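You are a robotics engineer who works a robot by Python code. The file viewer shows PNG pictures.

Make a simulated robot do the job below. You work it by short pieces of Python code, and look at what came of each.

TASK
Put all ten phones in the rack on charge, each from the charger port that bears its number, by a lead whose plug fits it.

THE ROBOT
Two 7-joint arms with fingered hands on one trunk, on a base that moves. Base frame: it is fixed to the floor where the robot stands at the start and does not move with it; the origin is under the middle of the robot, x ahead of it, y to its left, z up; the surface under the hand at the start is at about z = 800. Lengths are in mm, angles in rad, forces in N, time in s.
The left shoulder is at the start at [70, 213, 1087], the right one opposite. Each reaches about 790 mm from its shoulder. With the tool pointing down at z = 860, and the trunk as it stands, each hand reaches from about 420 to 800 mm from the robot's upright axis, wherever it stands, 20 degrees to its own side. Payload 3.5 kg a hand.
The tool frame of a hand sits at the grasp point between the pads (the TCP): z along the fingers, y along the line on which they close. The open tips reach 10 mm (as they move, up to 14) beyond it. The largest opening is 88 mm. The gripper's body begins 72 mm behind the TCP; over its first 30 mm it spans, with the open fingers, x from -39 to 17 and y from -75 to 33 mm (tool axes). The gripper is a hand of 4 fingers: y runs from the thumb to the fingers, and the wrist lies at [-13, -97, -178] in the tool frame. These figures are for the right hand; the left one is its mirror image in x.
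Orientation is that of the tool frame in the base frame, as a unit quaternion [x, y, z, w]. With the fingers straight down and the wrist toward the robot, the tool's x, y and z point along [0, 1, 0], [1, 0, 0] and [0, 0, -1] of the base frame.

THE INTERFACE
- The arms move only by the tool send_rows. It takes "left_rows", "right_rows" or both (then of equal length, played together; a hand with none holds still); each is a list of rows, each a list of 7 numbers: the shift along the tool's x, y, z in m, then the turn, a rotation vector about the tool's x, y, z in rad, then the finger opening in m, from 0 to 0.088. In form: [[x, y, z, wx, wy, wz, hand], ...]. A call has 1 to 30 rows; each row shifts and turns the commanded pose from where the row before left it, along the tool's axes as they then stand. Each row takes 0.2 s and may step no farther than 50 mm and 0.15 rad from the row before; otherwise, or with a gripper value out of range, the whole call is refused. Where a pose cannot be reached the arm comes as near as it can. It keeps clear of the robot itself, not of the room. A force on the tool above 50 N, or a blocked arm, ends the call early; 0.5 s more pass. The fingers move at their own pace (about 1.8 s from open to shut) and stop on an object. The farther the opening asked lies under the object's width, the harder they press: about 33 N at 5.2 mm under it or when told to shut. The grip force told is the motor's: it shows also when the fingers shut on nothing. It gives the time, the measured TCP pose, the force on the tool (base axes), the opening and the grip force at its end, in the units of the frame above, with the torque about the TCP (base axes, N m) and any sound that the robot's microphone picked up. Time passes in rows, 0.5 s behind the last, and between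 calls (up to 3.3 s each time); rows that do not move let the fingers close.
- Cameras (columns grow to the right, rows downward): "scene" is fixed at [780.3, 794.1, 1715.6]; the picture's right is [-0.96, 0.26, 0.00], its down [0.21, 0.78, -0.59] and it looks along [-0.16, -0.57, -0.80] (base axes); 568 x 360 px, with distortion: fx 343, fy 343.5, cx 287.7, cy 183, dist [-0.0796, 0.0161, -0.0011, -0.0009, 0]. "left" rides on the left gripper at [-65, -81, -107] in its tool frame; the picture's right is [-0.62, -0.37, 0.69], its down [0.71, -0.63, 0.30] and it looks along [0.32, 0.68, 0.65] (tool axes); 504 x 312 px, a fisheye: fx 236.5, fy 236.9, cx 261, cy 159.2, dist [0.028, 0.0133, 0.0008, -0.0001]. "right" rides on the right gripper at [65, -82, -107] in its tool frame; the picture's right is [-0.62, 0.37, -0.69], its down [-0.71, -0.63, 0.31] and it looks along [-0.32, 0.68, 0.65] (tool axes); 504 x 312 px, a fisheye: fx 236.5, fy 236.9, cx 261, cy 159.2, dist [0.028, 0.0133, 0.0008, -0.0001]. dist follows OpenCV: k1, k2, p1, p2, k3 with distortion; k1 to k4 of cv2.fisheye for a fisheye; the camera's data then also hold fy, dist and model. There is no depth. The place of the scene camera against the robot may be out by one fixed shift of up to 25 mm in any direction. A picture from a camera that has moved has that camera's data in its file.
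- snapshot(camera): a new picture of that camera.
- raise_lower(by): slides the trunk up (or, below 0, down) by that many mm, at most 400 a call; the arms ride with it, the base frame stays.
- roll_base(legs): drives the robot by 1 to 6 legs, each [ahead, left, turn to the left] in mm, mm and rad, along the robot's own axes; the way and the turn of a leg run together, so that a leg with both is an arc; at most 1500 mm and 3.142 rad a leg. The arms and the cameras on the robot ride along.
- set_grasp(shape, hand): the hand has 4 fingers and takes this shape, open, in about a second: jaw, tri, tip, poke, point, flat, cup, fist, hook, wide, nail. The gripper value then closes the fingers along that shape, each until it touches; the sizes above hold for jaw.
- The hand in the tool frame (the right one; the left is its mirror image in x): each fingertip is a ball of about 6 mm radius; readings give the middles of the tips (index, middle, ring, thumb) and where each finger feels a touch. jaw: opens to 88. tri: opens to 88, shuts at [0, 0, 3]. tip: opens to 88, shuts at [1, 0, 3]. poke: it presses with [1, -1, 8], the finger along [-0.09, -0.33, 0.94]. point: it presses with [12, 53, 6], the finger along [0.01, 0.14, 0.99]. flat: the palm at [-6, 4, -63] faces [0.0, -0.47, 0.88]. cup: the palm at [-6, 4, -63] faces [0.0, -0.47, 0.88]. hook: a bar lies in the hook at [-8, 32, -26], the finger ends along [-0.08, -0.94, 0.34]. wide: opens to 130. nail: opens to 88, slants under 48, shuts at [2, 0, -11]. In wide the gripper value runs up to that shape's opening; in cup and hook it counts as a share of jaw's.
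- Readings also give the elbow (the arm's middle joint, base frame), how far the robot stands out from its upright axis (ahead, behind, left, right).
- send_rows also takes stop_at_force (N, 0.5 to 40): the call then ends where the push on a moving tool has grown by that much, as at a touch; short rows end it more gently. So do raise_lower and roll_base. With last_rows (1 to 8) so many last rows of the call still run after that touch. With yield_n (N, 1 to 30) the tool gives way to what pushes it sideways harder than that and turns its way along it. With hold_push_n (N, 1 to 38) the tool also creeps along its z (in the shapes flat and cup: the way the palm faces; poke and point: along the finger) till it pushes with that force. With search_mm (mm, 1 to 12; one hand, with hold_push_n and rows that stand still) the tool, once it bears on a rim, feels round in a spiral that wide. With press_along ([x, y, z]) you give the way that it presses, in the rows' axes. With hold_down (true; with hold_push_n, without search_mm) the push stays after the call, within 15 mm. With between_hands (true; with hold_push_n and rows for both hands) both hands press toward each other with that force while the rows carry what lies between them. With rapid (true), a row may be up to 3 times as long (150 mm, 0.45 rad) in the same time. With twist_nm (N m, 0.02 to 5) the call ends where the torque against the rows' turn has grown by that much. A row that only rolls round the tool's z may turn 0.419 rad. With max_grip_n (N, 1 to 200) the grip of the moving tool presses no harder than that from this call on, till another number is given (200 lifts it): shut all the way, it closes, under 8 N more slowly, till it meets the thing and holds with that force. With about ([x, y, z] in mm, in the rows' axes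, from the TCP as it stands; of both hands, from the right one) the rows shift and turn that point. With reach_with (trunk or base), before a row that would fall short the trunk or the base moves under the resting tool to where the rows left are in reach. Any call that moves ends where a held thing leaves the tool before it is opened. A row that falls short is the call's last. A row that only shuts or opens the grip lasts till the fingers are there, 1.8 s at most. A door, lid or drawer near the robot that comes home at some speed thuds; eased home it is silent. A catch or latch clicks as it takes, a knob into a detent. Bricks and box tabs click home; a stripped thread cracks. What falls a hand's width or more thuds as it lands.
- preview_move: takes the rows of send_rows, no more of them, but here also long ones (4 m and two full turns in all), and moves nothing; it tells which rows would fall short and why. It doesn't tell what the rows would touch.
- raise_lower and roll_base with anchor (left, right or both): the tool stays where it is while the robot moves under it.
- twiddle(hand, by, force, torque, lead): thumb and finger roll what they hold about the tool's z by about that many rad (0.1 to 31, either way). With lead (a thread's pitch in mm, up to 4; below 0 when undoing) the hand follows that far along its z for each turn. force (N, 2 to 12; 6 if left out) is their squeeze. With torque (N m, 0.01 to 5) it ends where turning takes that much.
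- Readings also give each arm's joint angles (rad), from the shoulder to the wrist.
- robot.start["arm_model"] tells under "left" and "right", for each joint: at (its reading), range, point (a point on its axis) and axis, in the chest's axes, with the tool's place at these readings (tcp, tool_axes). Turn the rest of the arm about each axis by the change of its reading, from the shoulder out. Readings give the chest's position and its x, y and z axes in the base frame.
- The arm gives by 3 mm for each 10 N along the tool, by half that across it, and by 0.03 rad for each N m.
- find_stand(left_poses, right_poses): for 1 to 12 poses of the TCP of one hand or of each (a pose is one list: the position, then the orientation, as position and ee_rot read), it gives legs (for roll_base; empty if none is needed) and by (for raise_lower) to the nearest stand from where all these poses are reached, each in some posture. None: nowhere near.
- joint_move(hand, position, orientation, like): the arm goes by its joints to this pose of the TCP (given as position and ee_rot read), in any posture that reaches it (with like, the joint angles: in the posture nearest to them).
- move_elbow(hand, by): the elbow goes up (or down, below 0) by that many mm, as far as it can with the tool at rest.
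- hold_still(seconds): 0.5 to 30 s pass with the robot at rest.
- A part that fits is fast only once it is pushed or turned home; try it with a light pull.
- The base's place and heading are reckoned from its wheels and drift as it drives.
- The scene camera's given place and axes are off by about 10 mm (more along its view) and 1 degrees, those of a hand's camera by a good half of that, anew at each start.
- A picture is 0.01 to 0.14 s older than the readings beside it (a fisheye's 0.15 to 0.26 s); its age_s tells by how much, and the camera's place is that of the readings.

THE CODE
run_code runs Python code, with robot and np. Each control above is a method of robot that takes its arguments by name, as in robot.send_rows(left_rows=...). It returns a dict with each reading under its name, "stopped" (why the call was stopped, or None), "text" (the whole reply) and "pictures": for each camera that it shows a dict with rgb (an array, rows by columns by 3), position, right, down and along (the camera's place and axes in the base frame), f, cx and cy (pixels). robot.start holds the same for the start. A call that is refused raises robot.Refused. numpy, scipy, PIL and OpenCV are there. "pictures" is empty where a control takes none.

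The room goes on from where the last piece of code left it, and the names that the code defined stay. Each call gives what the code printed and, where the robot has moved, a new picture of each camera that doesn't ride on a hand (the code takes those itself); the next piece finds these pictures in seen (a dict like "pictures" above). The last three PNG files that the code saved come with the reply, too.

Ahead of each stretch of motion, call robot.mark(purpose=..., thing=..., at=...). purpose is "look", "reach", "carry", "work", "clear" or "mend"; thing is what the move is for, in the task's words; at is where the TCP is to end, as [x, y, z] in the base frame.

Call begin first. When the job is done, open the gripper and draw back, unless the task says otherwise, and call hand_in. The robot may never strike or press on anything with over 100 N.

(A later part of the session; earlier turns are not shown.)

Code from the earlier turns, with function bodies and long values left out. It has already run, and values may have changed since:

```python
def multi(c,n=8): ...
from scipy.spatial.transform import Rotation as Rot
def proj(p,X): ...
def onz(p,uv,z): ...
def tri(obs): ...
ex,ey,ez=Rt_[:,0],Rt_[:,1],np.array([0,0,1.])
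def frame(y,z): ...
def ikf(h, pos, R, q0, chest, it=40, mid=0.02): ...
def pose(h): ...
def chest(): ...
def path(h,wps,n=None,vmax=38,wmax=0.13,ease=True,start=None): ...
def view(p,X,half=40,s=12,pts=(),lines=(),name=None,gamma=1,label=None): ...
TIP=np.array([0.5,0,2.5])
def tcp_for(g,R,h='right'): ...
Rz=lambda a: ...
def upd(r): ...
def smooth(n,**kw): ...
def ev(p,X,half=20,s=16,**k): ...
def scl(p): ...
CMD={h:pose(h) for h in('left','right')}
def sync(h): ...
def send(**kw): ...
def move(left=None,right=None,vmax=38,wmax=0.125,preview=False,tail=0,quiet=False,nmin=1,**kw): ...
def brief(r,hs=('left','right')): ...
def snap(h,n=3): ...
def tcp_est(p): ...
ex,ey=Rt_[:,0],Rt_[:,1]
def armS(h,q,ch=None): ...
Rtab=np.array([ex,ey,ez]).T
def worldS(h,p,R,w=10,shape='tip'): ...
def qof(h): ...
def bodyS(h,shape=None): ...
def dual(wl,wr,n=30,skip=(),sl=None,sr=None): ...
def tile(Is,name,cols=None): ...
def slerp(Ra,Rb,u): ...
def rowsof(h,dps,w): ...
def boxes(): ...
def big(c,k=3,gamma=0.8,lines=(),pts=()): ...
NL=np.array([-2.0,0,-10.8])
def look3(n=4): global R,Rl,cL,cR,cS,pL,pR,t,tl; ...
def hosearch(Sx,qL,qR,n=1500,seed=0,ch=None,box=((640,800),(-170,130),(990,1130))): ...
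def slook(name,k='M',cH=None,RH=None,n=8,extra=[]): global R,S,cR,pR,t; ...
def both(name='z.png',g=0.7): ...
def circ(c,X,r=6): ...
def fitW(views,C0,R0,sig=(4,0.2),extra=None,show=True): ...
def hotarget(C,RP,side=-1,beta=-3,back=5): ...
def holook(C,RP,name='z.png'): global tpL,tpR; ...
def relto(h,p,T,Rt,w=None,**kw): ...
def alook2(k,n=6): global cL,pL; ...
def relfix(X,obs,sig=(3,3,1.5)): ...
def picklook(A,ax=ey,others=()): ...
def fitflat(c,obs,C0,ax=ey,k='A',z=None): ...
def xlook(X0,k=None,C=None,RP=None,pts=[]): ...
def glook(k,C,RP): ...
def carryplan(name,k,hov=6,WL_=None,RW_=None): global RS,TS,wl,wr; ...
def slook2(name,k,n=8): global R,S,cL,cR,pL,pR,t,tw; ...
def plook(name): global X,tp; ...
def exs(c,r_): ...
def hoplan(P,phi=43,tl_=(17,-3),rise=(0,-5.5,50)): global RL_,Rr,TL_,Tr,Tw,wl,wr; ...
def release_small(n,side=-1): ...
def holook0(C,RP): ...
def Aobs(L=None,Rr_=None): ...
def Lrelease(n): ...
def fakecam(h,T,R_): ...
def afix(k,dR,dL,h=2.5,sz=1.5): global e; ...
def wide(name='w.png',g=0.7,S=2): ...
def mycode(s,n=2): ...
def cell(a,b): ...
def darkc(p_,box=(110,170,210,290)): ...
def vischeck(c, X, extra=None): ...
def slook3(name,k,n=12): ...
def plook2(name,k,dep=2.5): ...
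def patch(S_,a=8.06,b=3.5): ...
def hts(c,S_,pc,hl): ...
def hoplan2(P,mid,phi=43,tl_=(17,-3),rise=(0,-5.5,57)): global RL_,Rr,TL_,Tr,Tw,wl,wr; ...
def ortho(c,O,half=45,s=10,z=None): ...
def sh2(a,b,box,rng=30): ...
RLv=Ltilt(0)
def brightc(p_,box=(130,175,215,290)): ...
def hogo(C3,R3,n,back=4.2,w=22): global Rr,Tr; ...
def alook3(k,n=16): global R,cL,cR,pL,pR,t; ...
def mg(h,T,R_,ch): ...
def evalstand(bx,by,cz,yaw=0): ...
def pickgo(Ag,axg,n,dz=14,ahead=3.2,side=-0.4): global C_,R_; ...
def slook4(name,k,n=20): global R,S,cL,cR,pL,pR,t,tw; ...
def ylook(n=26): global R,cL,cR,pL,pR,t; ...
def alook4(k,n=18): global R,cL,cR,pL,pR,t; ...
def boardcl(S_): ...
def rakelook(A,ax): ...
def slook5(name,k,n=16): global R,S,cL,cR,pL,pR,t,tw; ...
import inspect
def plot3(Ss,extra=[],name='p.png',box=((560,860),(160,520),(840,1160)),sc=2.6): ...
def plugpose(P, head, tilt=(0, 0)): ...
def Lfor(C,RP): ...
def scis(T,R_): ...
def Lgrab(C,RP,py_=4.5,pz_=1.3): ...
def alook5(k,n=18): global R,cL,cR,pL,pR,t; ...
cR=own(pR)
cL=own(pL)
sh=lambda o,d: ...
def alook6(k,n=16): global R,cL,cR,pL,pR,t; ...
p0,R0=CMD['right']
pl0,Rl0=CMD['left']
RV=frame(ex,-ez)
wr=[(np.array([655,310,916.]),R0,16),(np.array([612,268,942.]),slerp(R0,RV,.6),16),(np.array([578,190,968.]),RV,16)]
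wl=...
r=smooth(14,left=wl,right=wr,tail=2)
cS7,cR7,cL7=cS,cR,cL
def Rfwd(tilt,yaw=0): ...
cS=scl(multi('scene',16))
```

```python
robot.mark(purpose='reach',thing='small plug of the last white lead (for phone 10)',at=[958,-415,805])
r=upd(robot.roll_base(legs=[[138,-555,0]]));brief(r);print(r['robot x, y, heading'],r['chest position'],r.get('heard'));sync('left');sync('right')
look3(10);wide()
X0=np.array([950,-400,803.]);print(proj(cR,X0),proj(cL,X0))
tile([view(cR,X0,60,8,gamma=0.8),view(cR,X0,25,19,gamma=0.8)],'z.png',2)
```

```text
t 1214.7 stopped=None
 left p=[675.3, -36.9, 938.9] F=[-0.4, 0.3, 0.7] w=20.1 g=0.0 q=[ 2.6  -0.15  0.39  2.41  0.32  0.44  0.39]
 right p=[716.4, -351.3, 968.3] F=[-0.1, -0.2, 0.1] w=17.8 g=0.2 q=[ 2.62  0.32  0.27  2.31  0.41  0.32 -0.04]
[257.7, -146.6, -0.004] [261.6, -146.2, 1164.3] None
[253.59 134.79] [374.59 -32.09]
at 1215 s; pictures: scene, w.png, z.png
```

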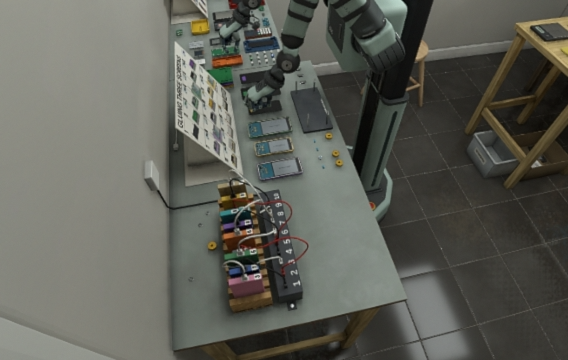

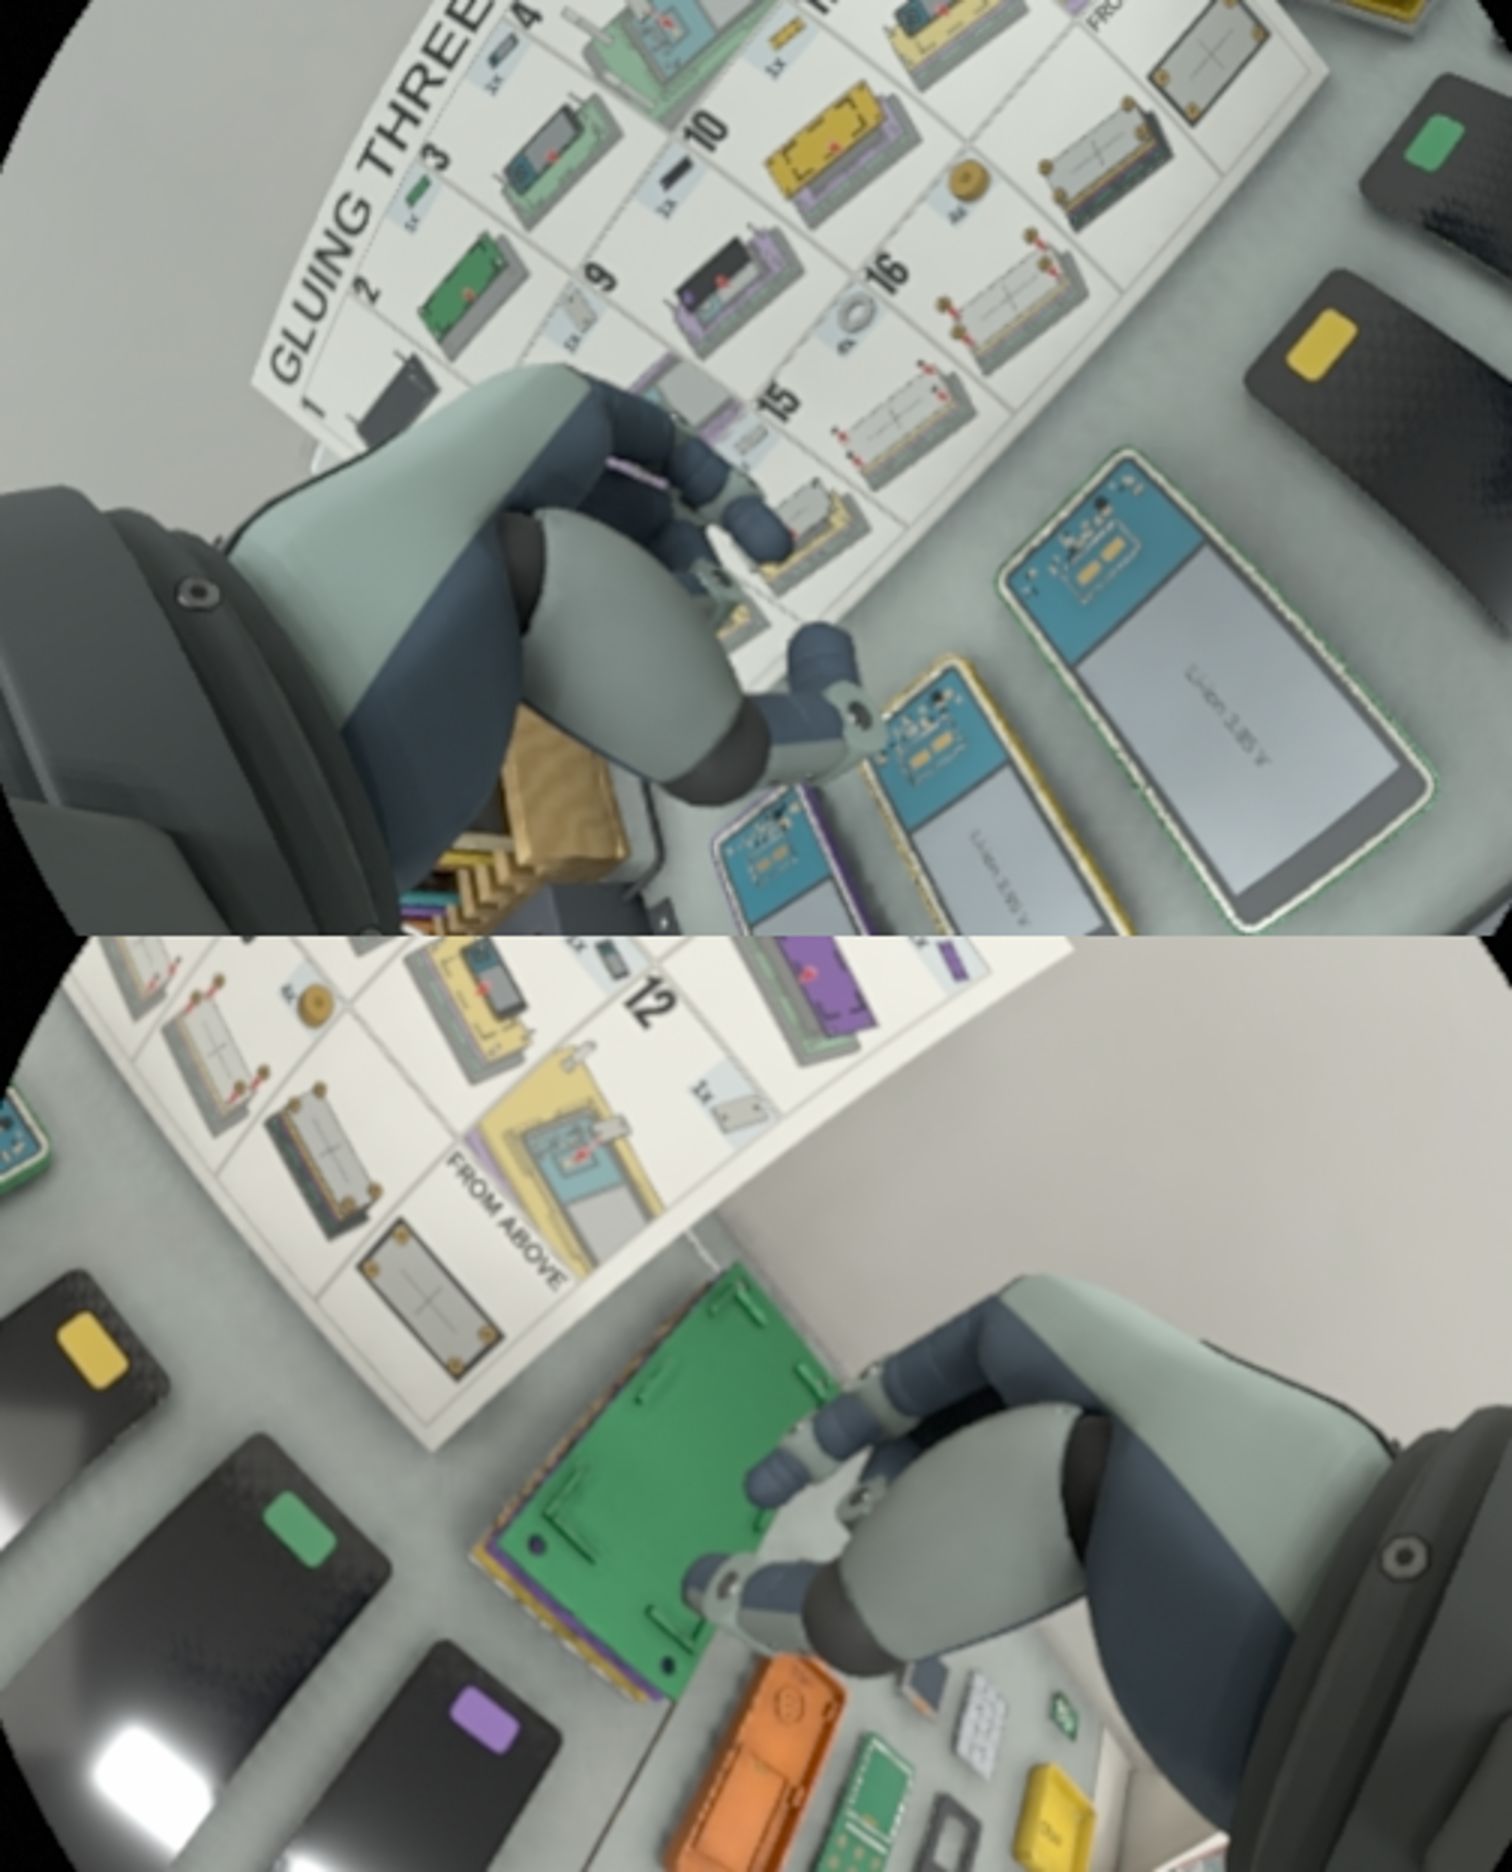

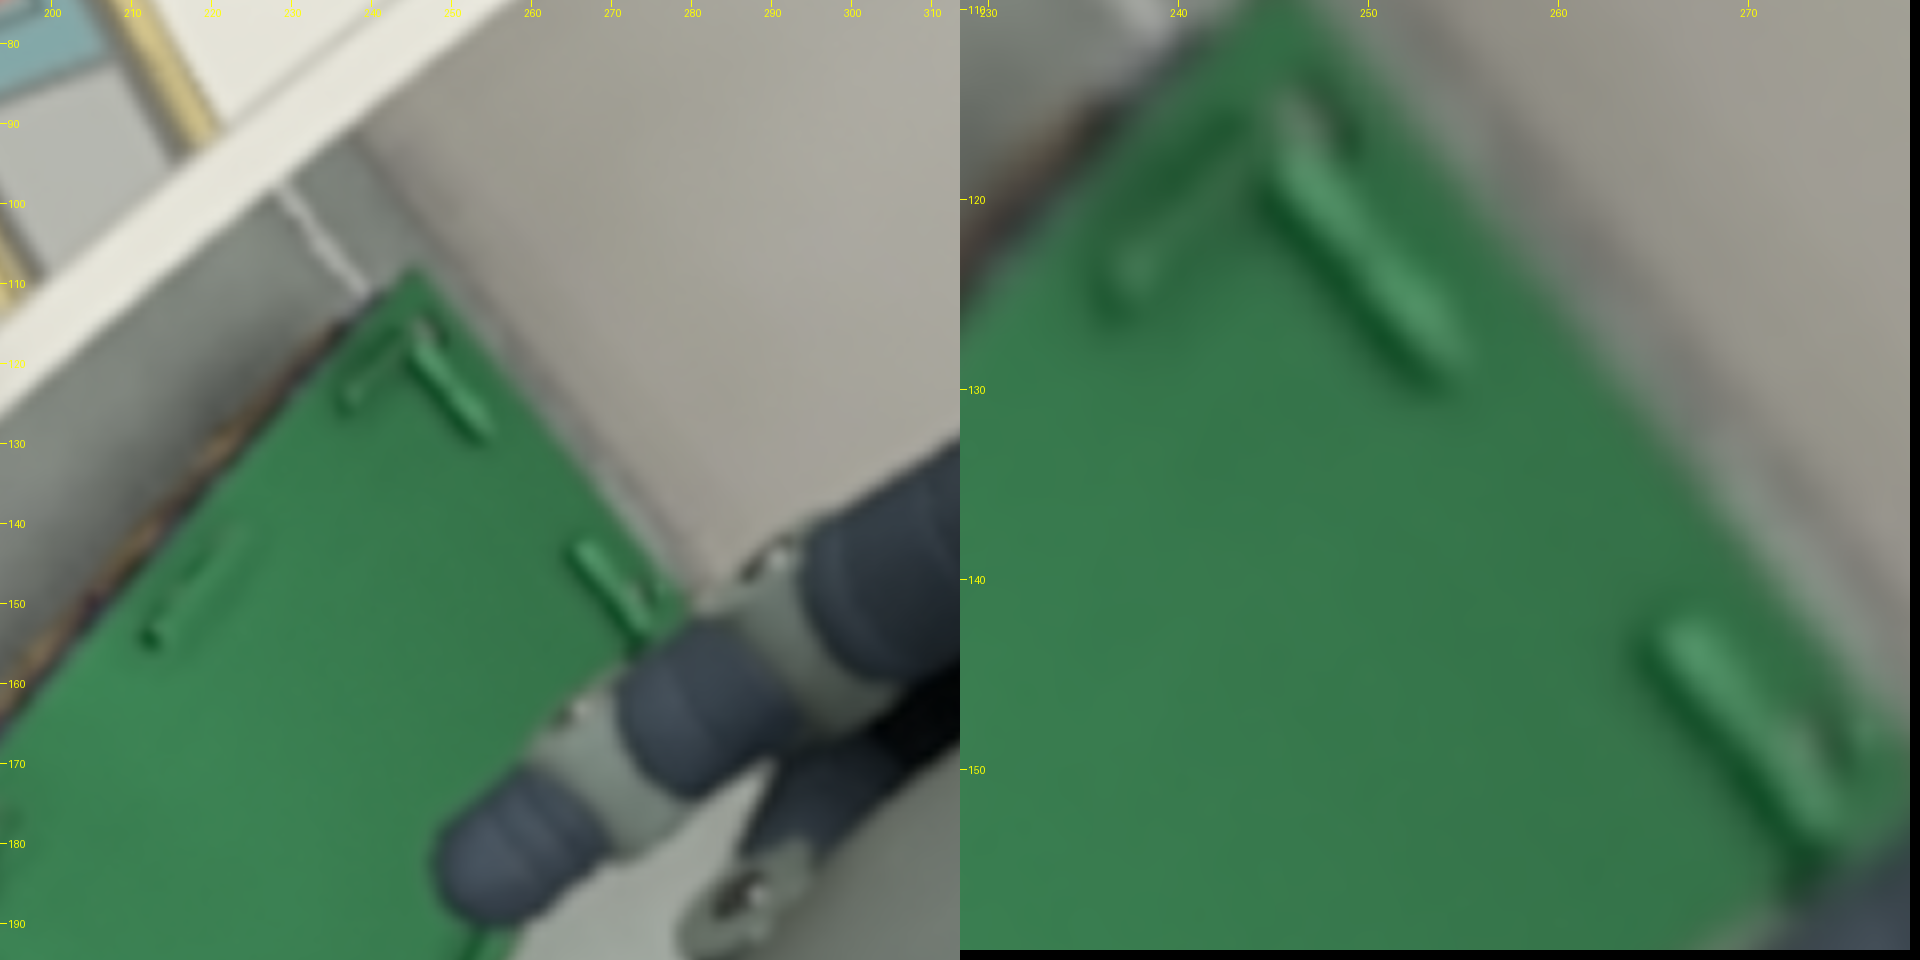

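```python
cR10,cL10,cS10=cR,cL,cS
for u in [(228.5,98),(239,111)]: print('cord',onz(cR,u,802).round(1))
for u in [(238,91),(247,102),(282,147)]: print('wall foot',onz(cR,u,800).round(1))
print('board corner',onz(cR,(143.5,171.5),800).round(1))
tile([view(cR,(190,225),45,10,gamma=0.8),view(cS7,(220,75),20,23,gamma=0.8),view(cL,(455,15),30,15,gamma=0.8),view(cR,(225,150),75,6,gamma=0.8)],'z.png',2)
```

```text
cord [ 965.6 -320.6  802. ]
cord [ 963.9 -351.   802. ]
wall foot [1003.7 -324.7  800. ]
wall foot [1002.9 -352.5  800. ]
wall foot [ 996.6 -469.9  800. ]
board corner [ 755.1 -302.   800. ]
at 1215 s; pictures: z.png
```

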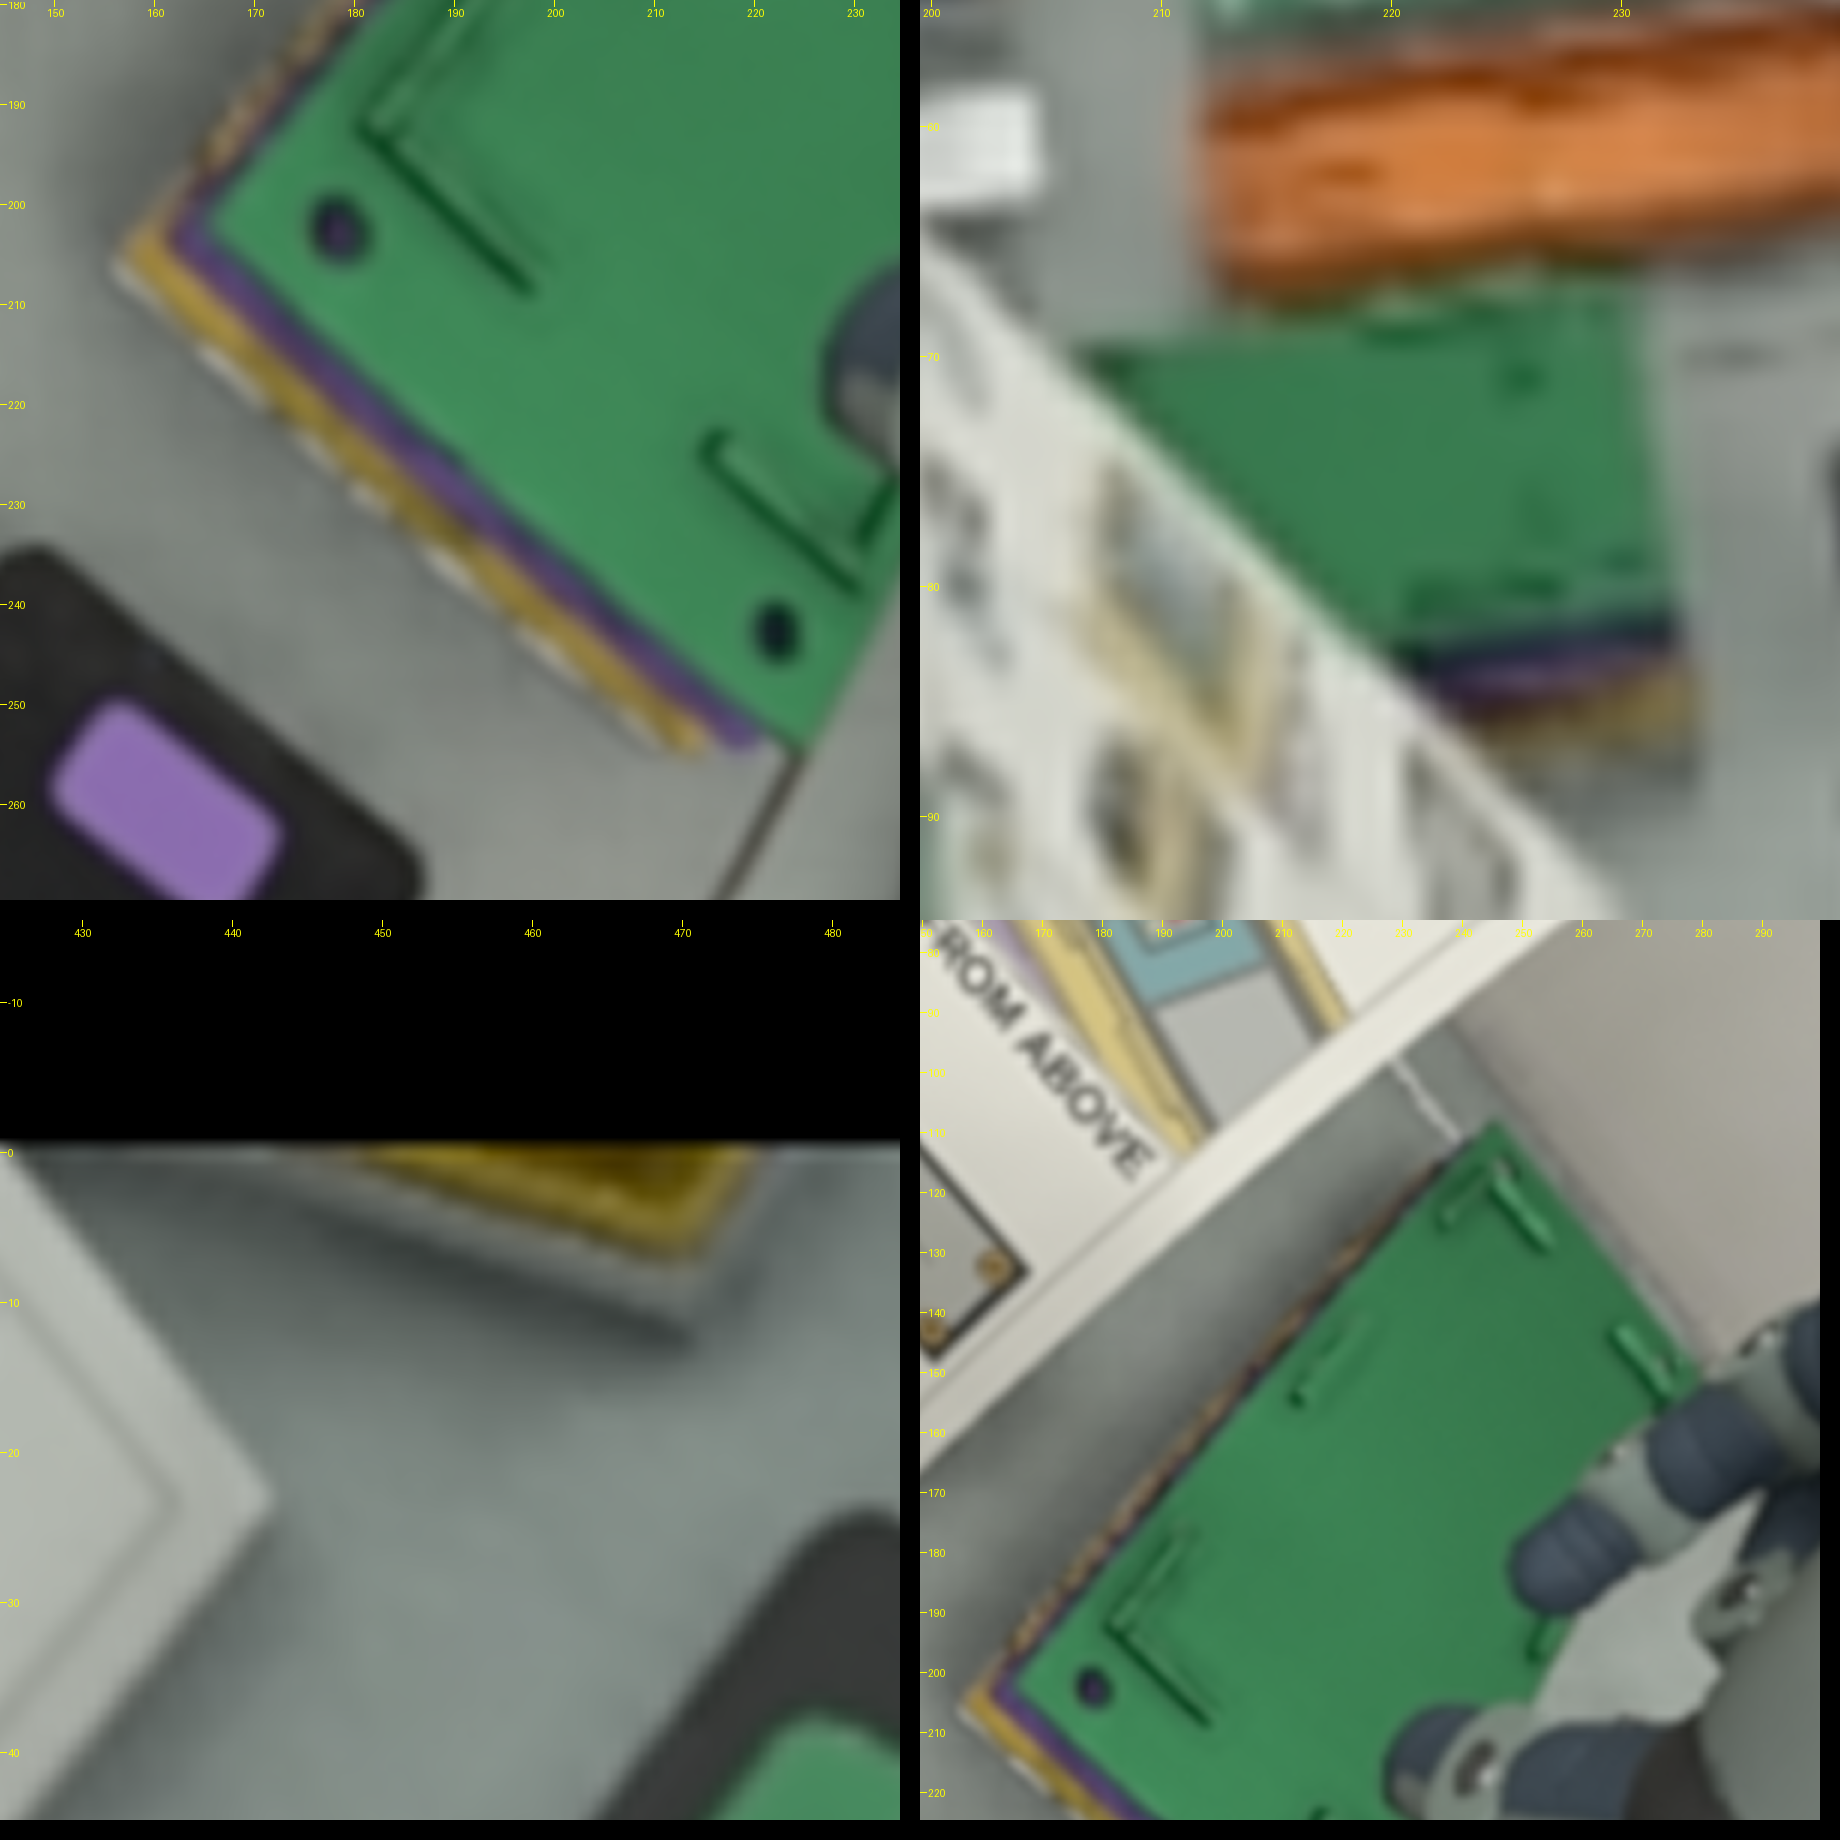

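```python
print(tri([(cR,(165,202)),(cS7,(232.5,81))]),tri([(cR,(225,254.5)),(cS7,(230.7,66.3))]))
print('bottom plate corner',tri([(cR,(155.3,206.5)),(cL,(471.5,10))]),onz(cR,(155.3,206.5),805),onz(cL,(471,13),800))
for z in (830,835,840,845):
    print(z,[onz(cR,u,z).round() for u in [(165,202),(225,254.5),(245.3,107.5),(279.5,150.5)]])
print('scene: stack far', onz(cS7,(206.5,69.7),838))
print('A in scene',onz(cS7,(175.3,145.5),803),'cord',onz(cS7,(176,129),802),'wall',onz(cS7,(168.3,145),800),onz(cS7,(168.6,80),800))
```

```text
(array([ 728.85, -337.96,  839.68]), [array([ 0.2, -0.1]), array([0.1, 0. ])]) (array([ 722.76, -429.49,  845.24]), [array([-0.5,  0.2]), array([-0.1, -0.1])])
bottom plate corner (array([ 729.03, -339.13,  805.94]), [array([-0.2,  0.4]), array([-0.4, -0.1])]) [ 729.93 -339.21  805.  ] [ 729.97 -339.37  800.  ]
830 [array([ 733., -340.,  830.]), array([ 729., -440.,  830.]), array([ 949., -349.,  830.]), array([ 945., -448.,  830.])]
835 [array([ 731., -339.,  835.]), array([ 727., -436.,  835.]), array([ 942., -348.,  835.]), array([ 938., -445.,  835.])]
840 [array([ 728., -338.,  840.]), array([ 725., -433.,  840.]), array([ 936., -346.,  840.]), array([ 932., -441.,  840.])]
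845 [array([ 726., -337.,  845.]), array([ 723., -430.,  845.]), array([ 930., -345.,  845.]), array([ 925., -438.,  845.])]
scene: stack far [ 823.14 -443.85  838.  ]
A in scene [980.04 -82.97 803.  ] cord [ 973.34 -166.64  802.  ] wall [1005.45  -95.05  800.  ] [ 990.06 -472.38  800.  ]
at 1215 s; pictures: none, as the robot has not moved
```

```python
WALL=[990.]
def wallx(y): return WALL[0]+0.039*(y+415)
STK=[np.array([831.,-390,821]),np.array([104.5,50,21])]
bn=np.array([-0.865,0.034,0.502]);bu=np.array([0.502,-0.02,0.865]);bv=np.cross(bu,bn);bv*=np.sign(bv[1]);B0=np.array([755.,-302,800])
def obst(S):
    P=S[:,:3];r_=S[:,3];o={}
    o['wall']=(wallx(P[:,1])-P[:,0]-r_).min()
    d=np.abs((P-STK[0])@Rtab)-STK[1];o['stack']=(np.linalg.norm(np.maximum(d,0),axis=1)+np.minimum(d.max(1),0)-r_).min()
    Q=np.stack([(P-B0)@bu-150,(P-B0)@bv-210,(P-B0)@bn+2],1);d=np.abs(Q)-[151,210,3];o['board']=(np.linalg.norm(np.maximum(d,0),axis=1)+np.minimum(d.max(1),0)-r_).min()
    o['table']=(P[:,2]-r_-800).min()
    return {k:round(float(v),1) for k,v in o.items()}
def Rk(yaw,side=0,fwd=0):
    return Rot.from_rotvec(ex*np.radians(side)).as_matrix()@Rot.from_rotvec(-ey*np.radians(fwd)).as_matrix()@Rz(np.radians(yaw))@frame(ex,-ez)
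def rbody(T,R_,w,q0=None,shape='tip'):
    q,e_,m_=ikf('right',T,R_,qof('right') if q0 is None else q0,chest());return np.vstack([worldS('right',T,R_,w,shape),armS('right',q)]),q,round(e_,1),round(m_,2)
G=np.array([962,-400,807.5])
for yaw in (0,-30,-45,-60,-75):
  for side in (0,12,24):
    for fwd in (0,10):
        R_=Rk(yaw,side,fwd);T_=tcp_for(G,R_);S_,q,e_,m_=rbody(T_,R_,6);c=fakecam('right',T_,R_)
        print(yaw,side,fwd,obst(S_),e_,m_,np.round(c['position']))
```

```text
0 0 0 {'wall': -5.9, 'stack': -6.9, 'board': 28.0, 'table': 1.0} 0.0 0.58 [ 879. -335.  917.]
0 0 10 {'wall': 0.4, 'stack': -12.2, 'board': 21.6, 'table': -0.6} 0.0 0.63 [ 861. -334.  901.]
0 12 0 {'wall': -5.9, 'stack': -6.9, 'board': 41.0, 'table': 0.9} 0.0 0.67 [ 878. -359.  928.]
0 12 10 {'wall': 0.4, 'stack': -12.2, 'board': 33.7, 'table': -0.6} 0.0 0.75 [ 860. -355.  912.]
0 24 0 {'wall': -5.9, 'stack': -7.9, 'board': 63.2, 'table': 0.8} 0.0 0.51 [ 877. -385.  933.]
0 24 10 {'wall': 0.4, 'stack': -13.1, 'board': 53.8, 'table': -0.6} 0.0 0.8 [ 859. -377.  918.]
-30 0 0 {'wall': -5.6, 'stack': -4.6, 'board': 4.4, 'table': 1.0} 0.0 0.39 [ 922. -302.  917.]
-30 0 10 {'wall': 0.8, 'stack': -9.9, 'board': 11.1, 'table': -0.4} 0.0 0.46 [ 904. -301.  908.]
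-30 12 0 {'wall': -5.6, 'stack': -2.9, 'board': 45.6, 'table': 0.2} 0.0 0.53 [ 921. -327.  935.]
-30 12 10 {'wall': 0.8, 'stack': -8.3, 'board': 40.6, 'table': 0.5} 0.0 0.59 [ 903. -324.  926.]
-30 24 0 {'wall': -5.6, 'stack': -2.9, 'board': 58.7, 'table': -0.6} 0.0 0.61 [ 920. -355.  947.]
-30 24 10 {'wall': 0.8, 'stack': -8.3, 'board': 46.4, 'table': 0.7} 0.0 0.71 [ 902. -350.  939.]
-45 0 0 {'wall': -2.6, 'stack': -1.6, 'board': -15.9, 'table': 1.0} 0.0 0.26 [ 949. -295.  917.]
-45 0 10 {'wall': 3.7, 'stack': -8.9, 'board': -11.4, 'table': -0.2} 0.0 0.35 [ 930. -294.  913.]
-45 12 0 {'wall': -2.6, 'stack': 1.1, 'board': 17.3, 'table': -0.2} 0.0 0.35 [ 948. -320.  937.]
-45 12 10 {'wall': 3.7, 'stack': -5.3, 'board': 23.4, 'table': 0.9} 0.0 0.49 [ 929. -318.  932.]
-45 24 0 {'wall': -2.6, 'stack': 1.7, 'board': 59.3, 'table': -1.4} 0.0 0.4 [ 947. -349.  951.]
-45 24 10 {'wall': 3.7, 'stack': -4.1, 'board': 60.5, 'table': -0.3} 0.0 0.62 [ 928. -346.  946.]
-60 0 0 {'wall': -4.5, 'stack': 3.8, 'board': -15.4, 'table': 1.0} 16.0 0.02 [ 977. -295.  917.]
-60 0 10 {'wall': 8.3, 'stack': -3.6, 'board': -26.0, 'table': 0.2} 0.0 0.21 [ 958. -294.  918.]
-60 12 0 {'wall': -4.5, 'stack': 2.1, 'board': 13.1, 'table': -0.6} 7.0 0.07 [ 976. -320.  937.]
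-60 12 10 {'wall': 8.3, 'stack': -5.0, 'board': -3.2, 'table': 0.3} 0.0 0.36 [ 957. -319.  937.]
-60 24 0 {'wall': -4.5, 'stack': 0.3, 'board': 50.8, 'table': -2.0} 5.4 0.1 [ 975. -349.  951.]
-60 24 10 {'wall': 8.3, 'stack': -6.8, 'board': 38.1, 'table': -1.2} 0.0 0.51 [ 955. -348.  951.]
-75 0 0 {'wall': -32.2, 'stack': 0.9, 'board': -28.9, 'table': 1.0} 35.8 0.17 [1003. -302.  917.]
-75 0 10 {'wall': -11.6, 'stack': -6.0, 'board': -28.8, 'table': 0.5} 9.9 0.03 [ 984. -302.  922.]
-75 12 0 {'wall': -32.2, 'stack': 0.2, 'board': 1.9, 'table': -0.8} 31.2 0.02 [1002. -327.  936.]
-75 12 10 {'wall': -11.6, 'stack': -6.0, 'board': -1.9, 'table': -0.3} 1.2 0.16 [ 983. -328.  940.]
-75 24 0 {'wall': -32.2, 'stack': -0.7, 'board': 40.6, 'table': -2.4} 28.5 0.03 [1001. -356.  948.]
-75 24 10 {'wall': -11.6, 'stack': -7.4, 'board': 34.1, 'table': -2.0} 0.0 0.31 [ 982. -357.  953.]
at 1215 s; pictures: none, as the robot has not moved
```

```python
import inspect
cR=snap('right');cL=snap('left');cS=snap('scene')
big(cR,3).save('a.png');big(cL,3).save('b.png');big(cS,3).save('c.png')
print(pose('right'),pose('left'),chest())
print(STK,WALL)
print(TIP,NL)
```

```text
(array([ 716.4, -351.3,  968.3]), array([[ 0.04,  1.  ,  0.  ],
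       [ 1.  , -0.04, -0.  ],
       [-0.  ,  0.  , -1.  ]])) (array([675.3, -36.9, 938.9]), array([[ 0.05,  1.  ,  0.01],
       [ 1.  , -0.05,  0.  ],
       [ 0.  ,  0.01, -1.  ]])) (array([ 261.6, -146.2, 1164.3]), array([[ 1.  ,  0.01,  0.  ],
       [-0.01,  1.  ,  0.  ],
       [-0.  , -0.  ,  1.  ]]))
[array([ 831., -390.,  821.]), array([104.5,  50. ,  21. ])] [990.0]
[0.5 0.  2.5] [ -2.    0.  -10.8]
at 1215 s; pictures: a.png, b.png, c.png
```

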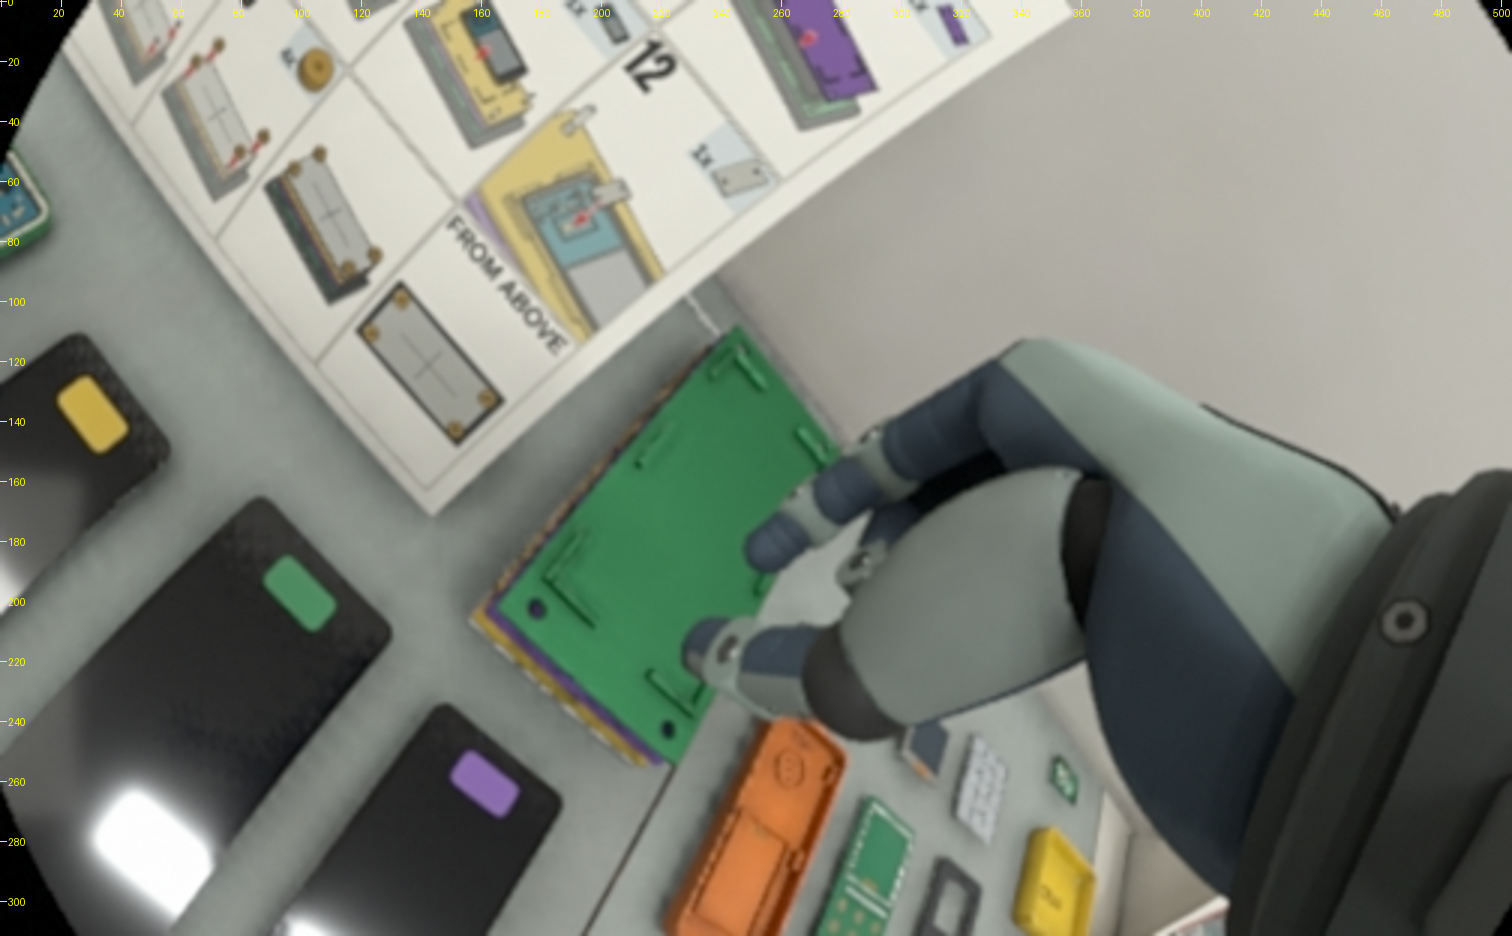

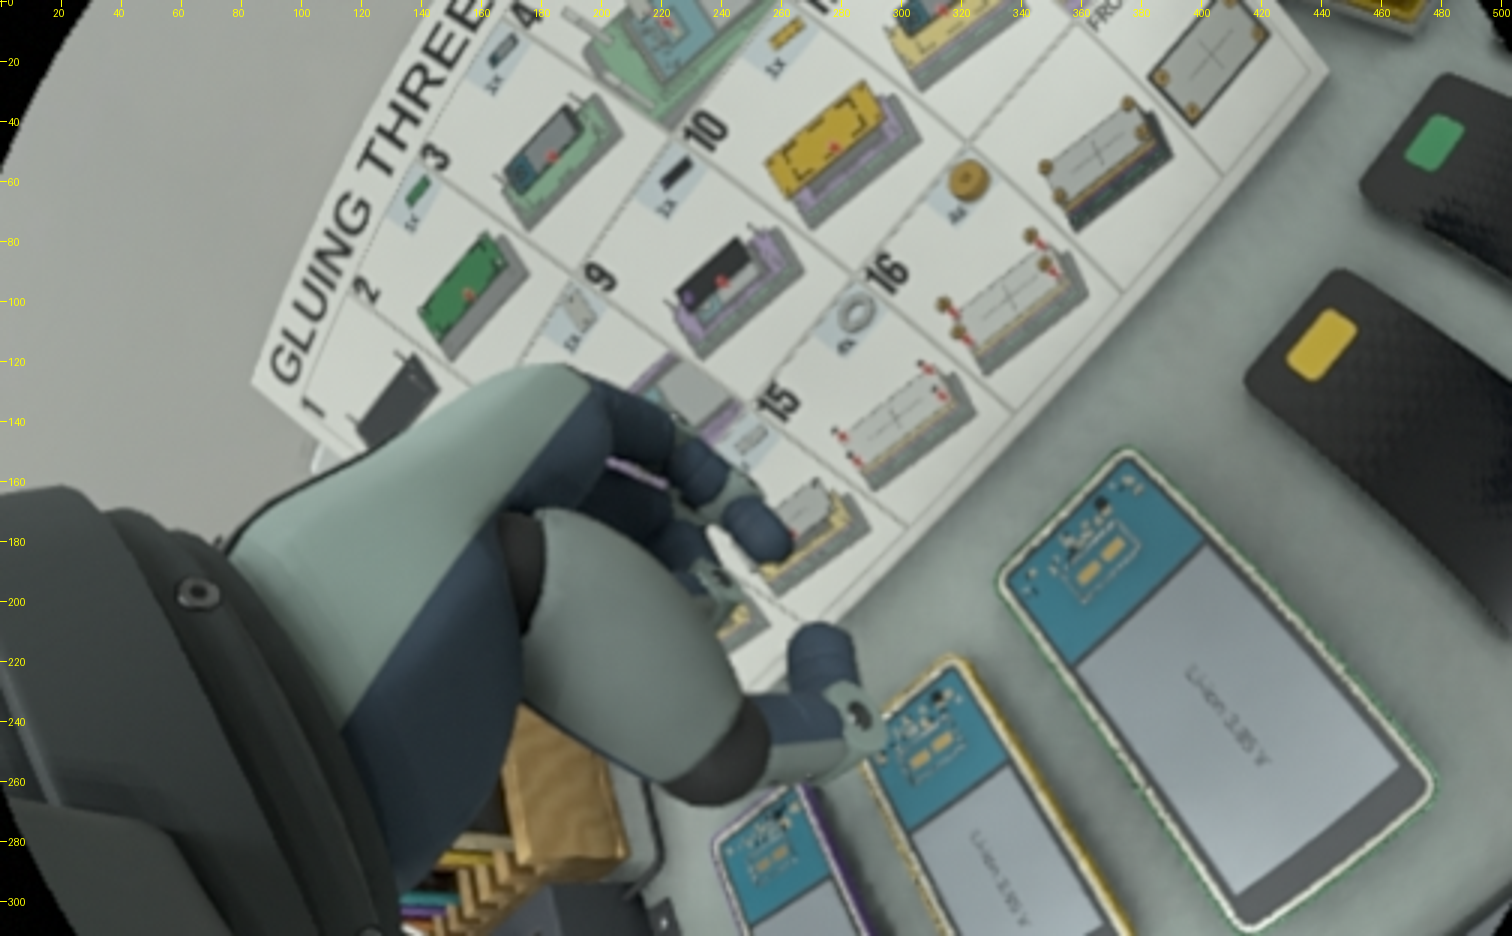

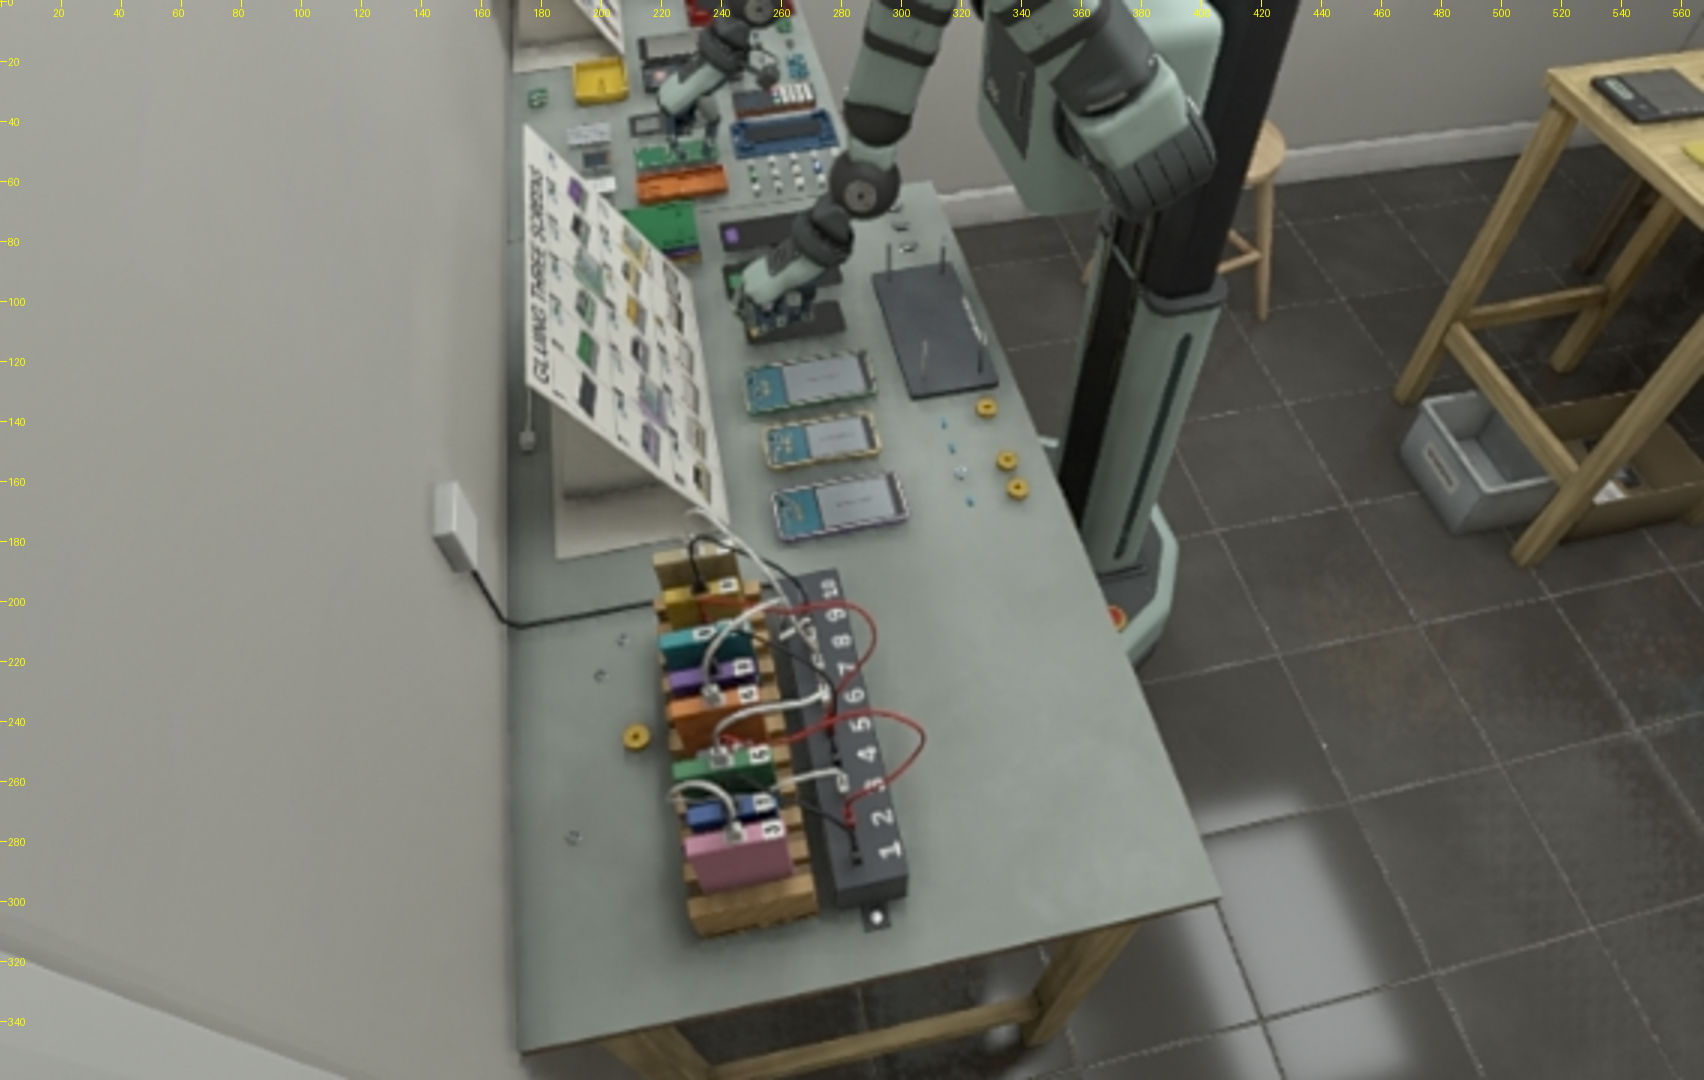

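```python
R1=Rk(-45,18,0)
T1=np.array([925,-430,900.])
wps=[(np.array([800,-415,950.]),slerp(CMD['right'][1],R1,.5),10),(T1,R1,6)]
f,L_=path('right',wps,start=CMD['right'])
q=qof('right')
for u in np.linspace(0,1,9):
    p,R,w=f(u);S,q,e_,m_=rbody(p,R,w,q)
    cam=p+R@np.array([65,-82,-107.])
    print(round(u,2),p.round(),obst(S),e_,m_,'xmax',(S[:,0]+S[:,3]).max().round(),cam.round())
print(R1.round(2))
move(right=wps,preview=True)
```

```text
0.0 [ 716. -351.  968.] {'wall': 239.9, 'stack': 117.3, 'board': 104.5, 'table': 159.3} 0.0 0.21 xmax 753.0 [ 637. -283. 1075.]
0.12 [ 738. -368.  964.] {'wall': 216.7, 'stack': 112.3, 'board': 95.9, 'table': 154.3} 0.0 0.31 xmax 775.0 [ 667. -296. 1074.]
0.25 [ 760. -385.  959.] {'wall': 193.9, 'stack': 107.3, 'board': 95.1, 'table': 149.3} 0.0 0.41 xmax 797.0 [ 698. -311. 1073.]
0.38 [ 782. -401.  954.] {'wall': 171.4, 'stack': 102.3, 'board': 101.3, 'table': 144.3} 0.0 0.52 xmax 819.0 [ 730. -326. 1072.]
0.5 [ 805. -416.  948.] {'wall': 147.6, 'stack': 96.0, 'board': 106.0, 'table': 138.0} 0.0 0.58 xmax 842.0 [ 762. -341. 1070.]
0.62 [ 835. -419.  936.] {'wall': 118.3, 'stack': 83.8, 'board': 83.1, 'table': 125.8} 0.0 0.68 xmax 871.0 [ 801. -345. 1061.]
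0.75 [ 865. -423.  924.] {'wall': 89.4, 'stack': 71.7, 'board': 51.4, 'table': 113.7} 0.0 0.77 xmax 899.0 [ 839. -350. 1052.]
0.88 [ 895. -426.  912.] {'wall': 60.9, 'stack': 59.5, 'board': 31.1, 'table': 101.5} 0.0 0.73 xmax 928.0 [ 878. -357. 1043.]
1.0 [ 925. -430.  900.] {'wall': 32.9, 'stack': 47.4, 'board': 35.0, 'table': 89.4} 0.0 0.67 xmax 955.0 [ 916. -364. 1034.]
[[ 0.73  0.68  0.01]
 [ 0.64 -0.7   0.31]
 [ 0.22 -0.22 -0.95]]
9 every row is in reach
right fingertips at the last pose, as now bent (base frame): [[936.0, -440.0, 893.0], [919.0, -446.0, 936.0], [907.0, -455.0, 940.0], [916.0, -420.0, 901.0]]
at 1215 s; pictures: scene
```

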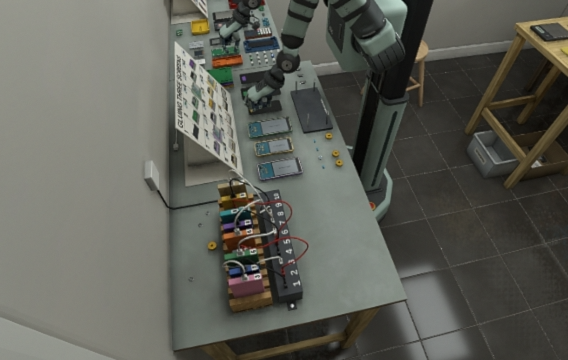

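```python
robot.mark(purpose='reach',thing='small plug of the last lead (for phone 10)',at=[925,-430,900])
r=smooth(12,right=wps,tail=3)
cR=snap('right');t,R=tcp_est(cR);cR11=cR
big(cR,3).save('a.png')
```

```text
t 1217.8 stopped=None
 right p=[926.6, -432.0, 898.9] F=[0.29, 0.03, -0.34] w=6.5 g=0.1 q=[ 1.96  0.25  0.31  1.09  0.48 -0.33  0.4 ]
  err right [ 1.6 -2.  -1.1] [0.2 0.1 0.1]
at 1218 s; pictures: scene, a.png
```

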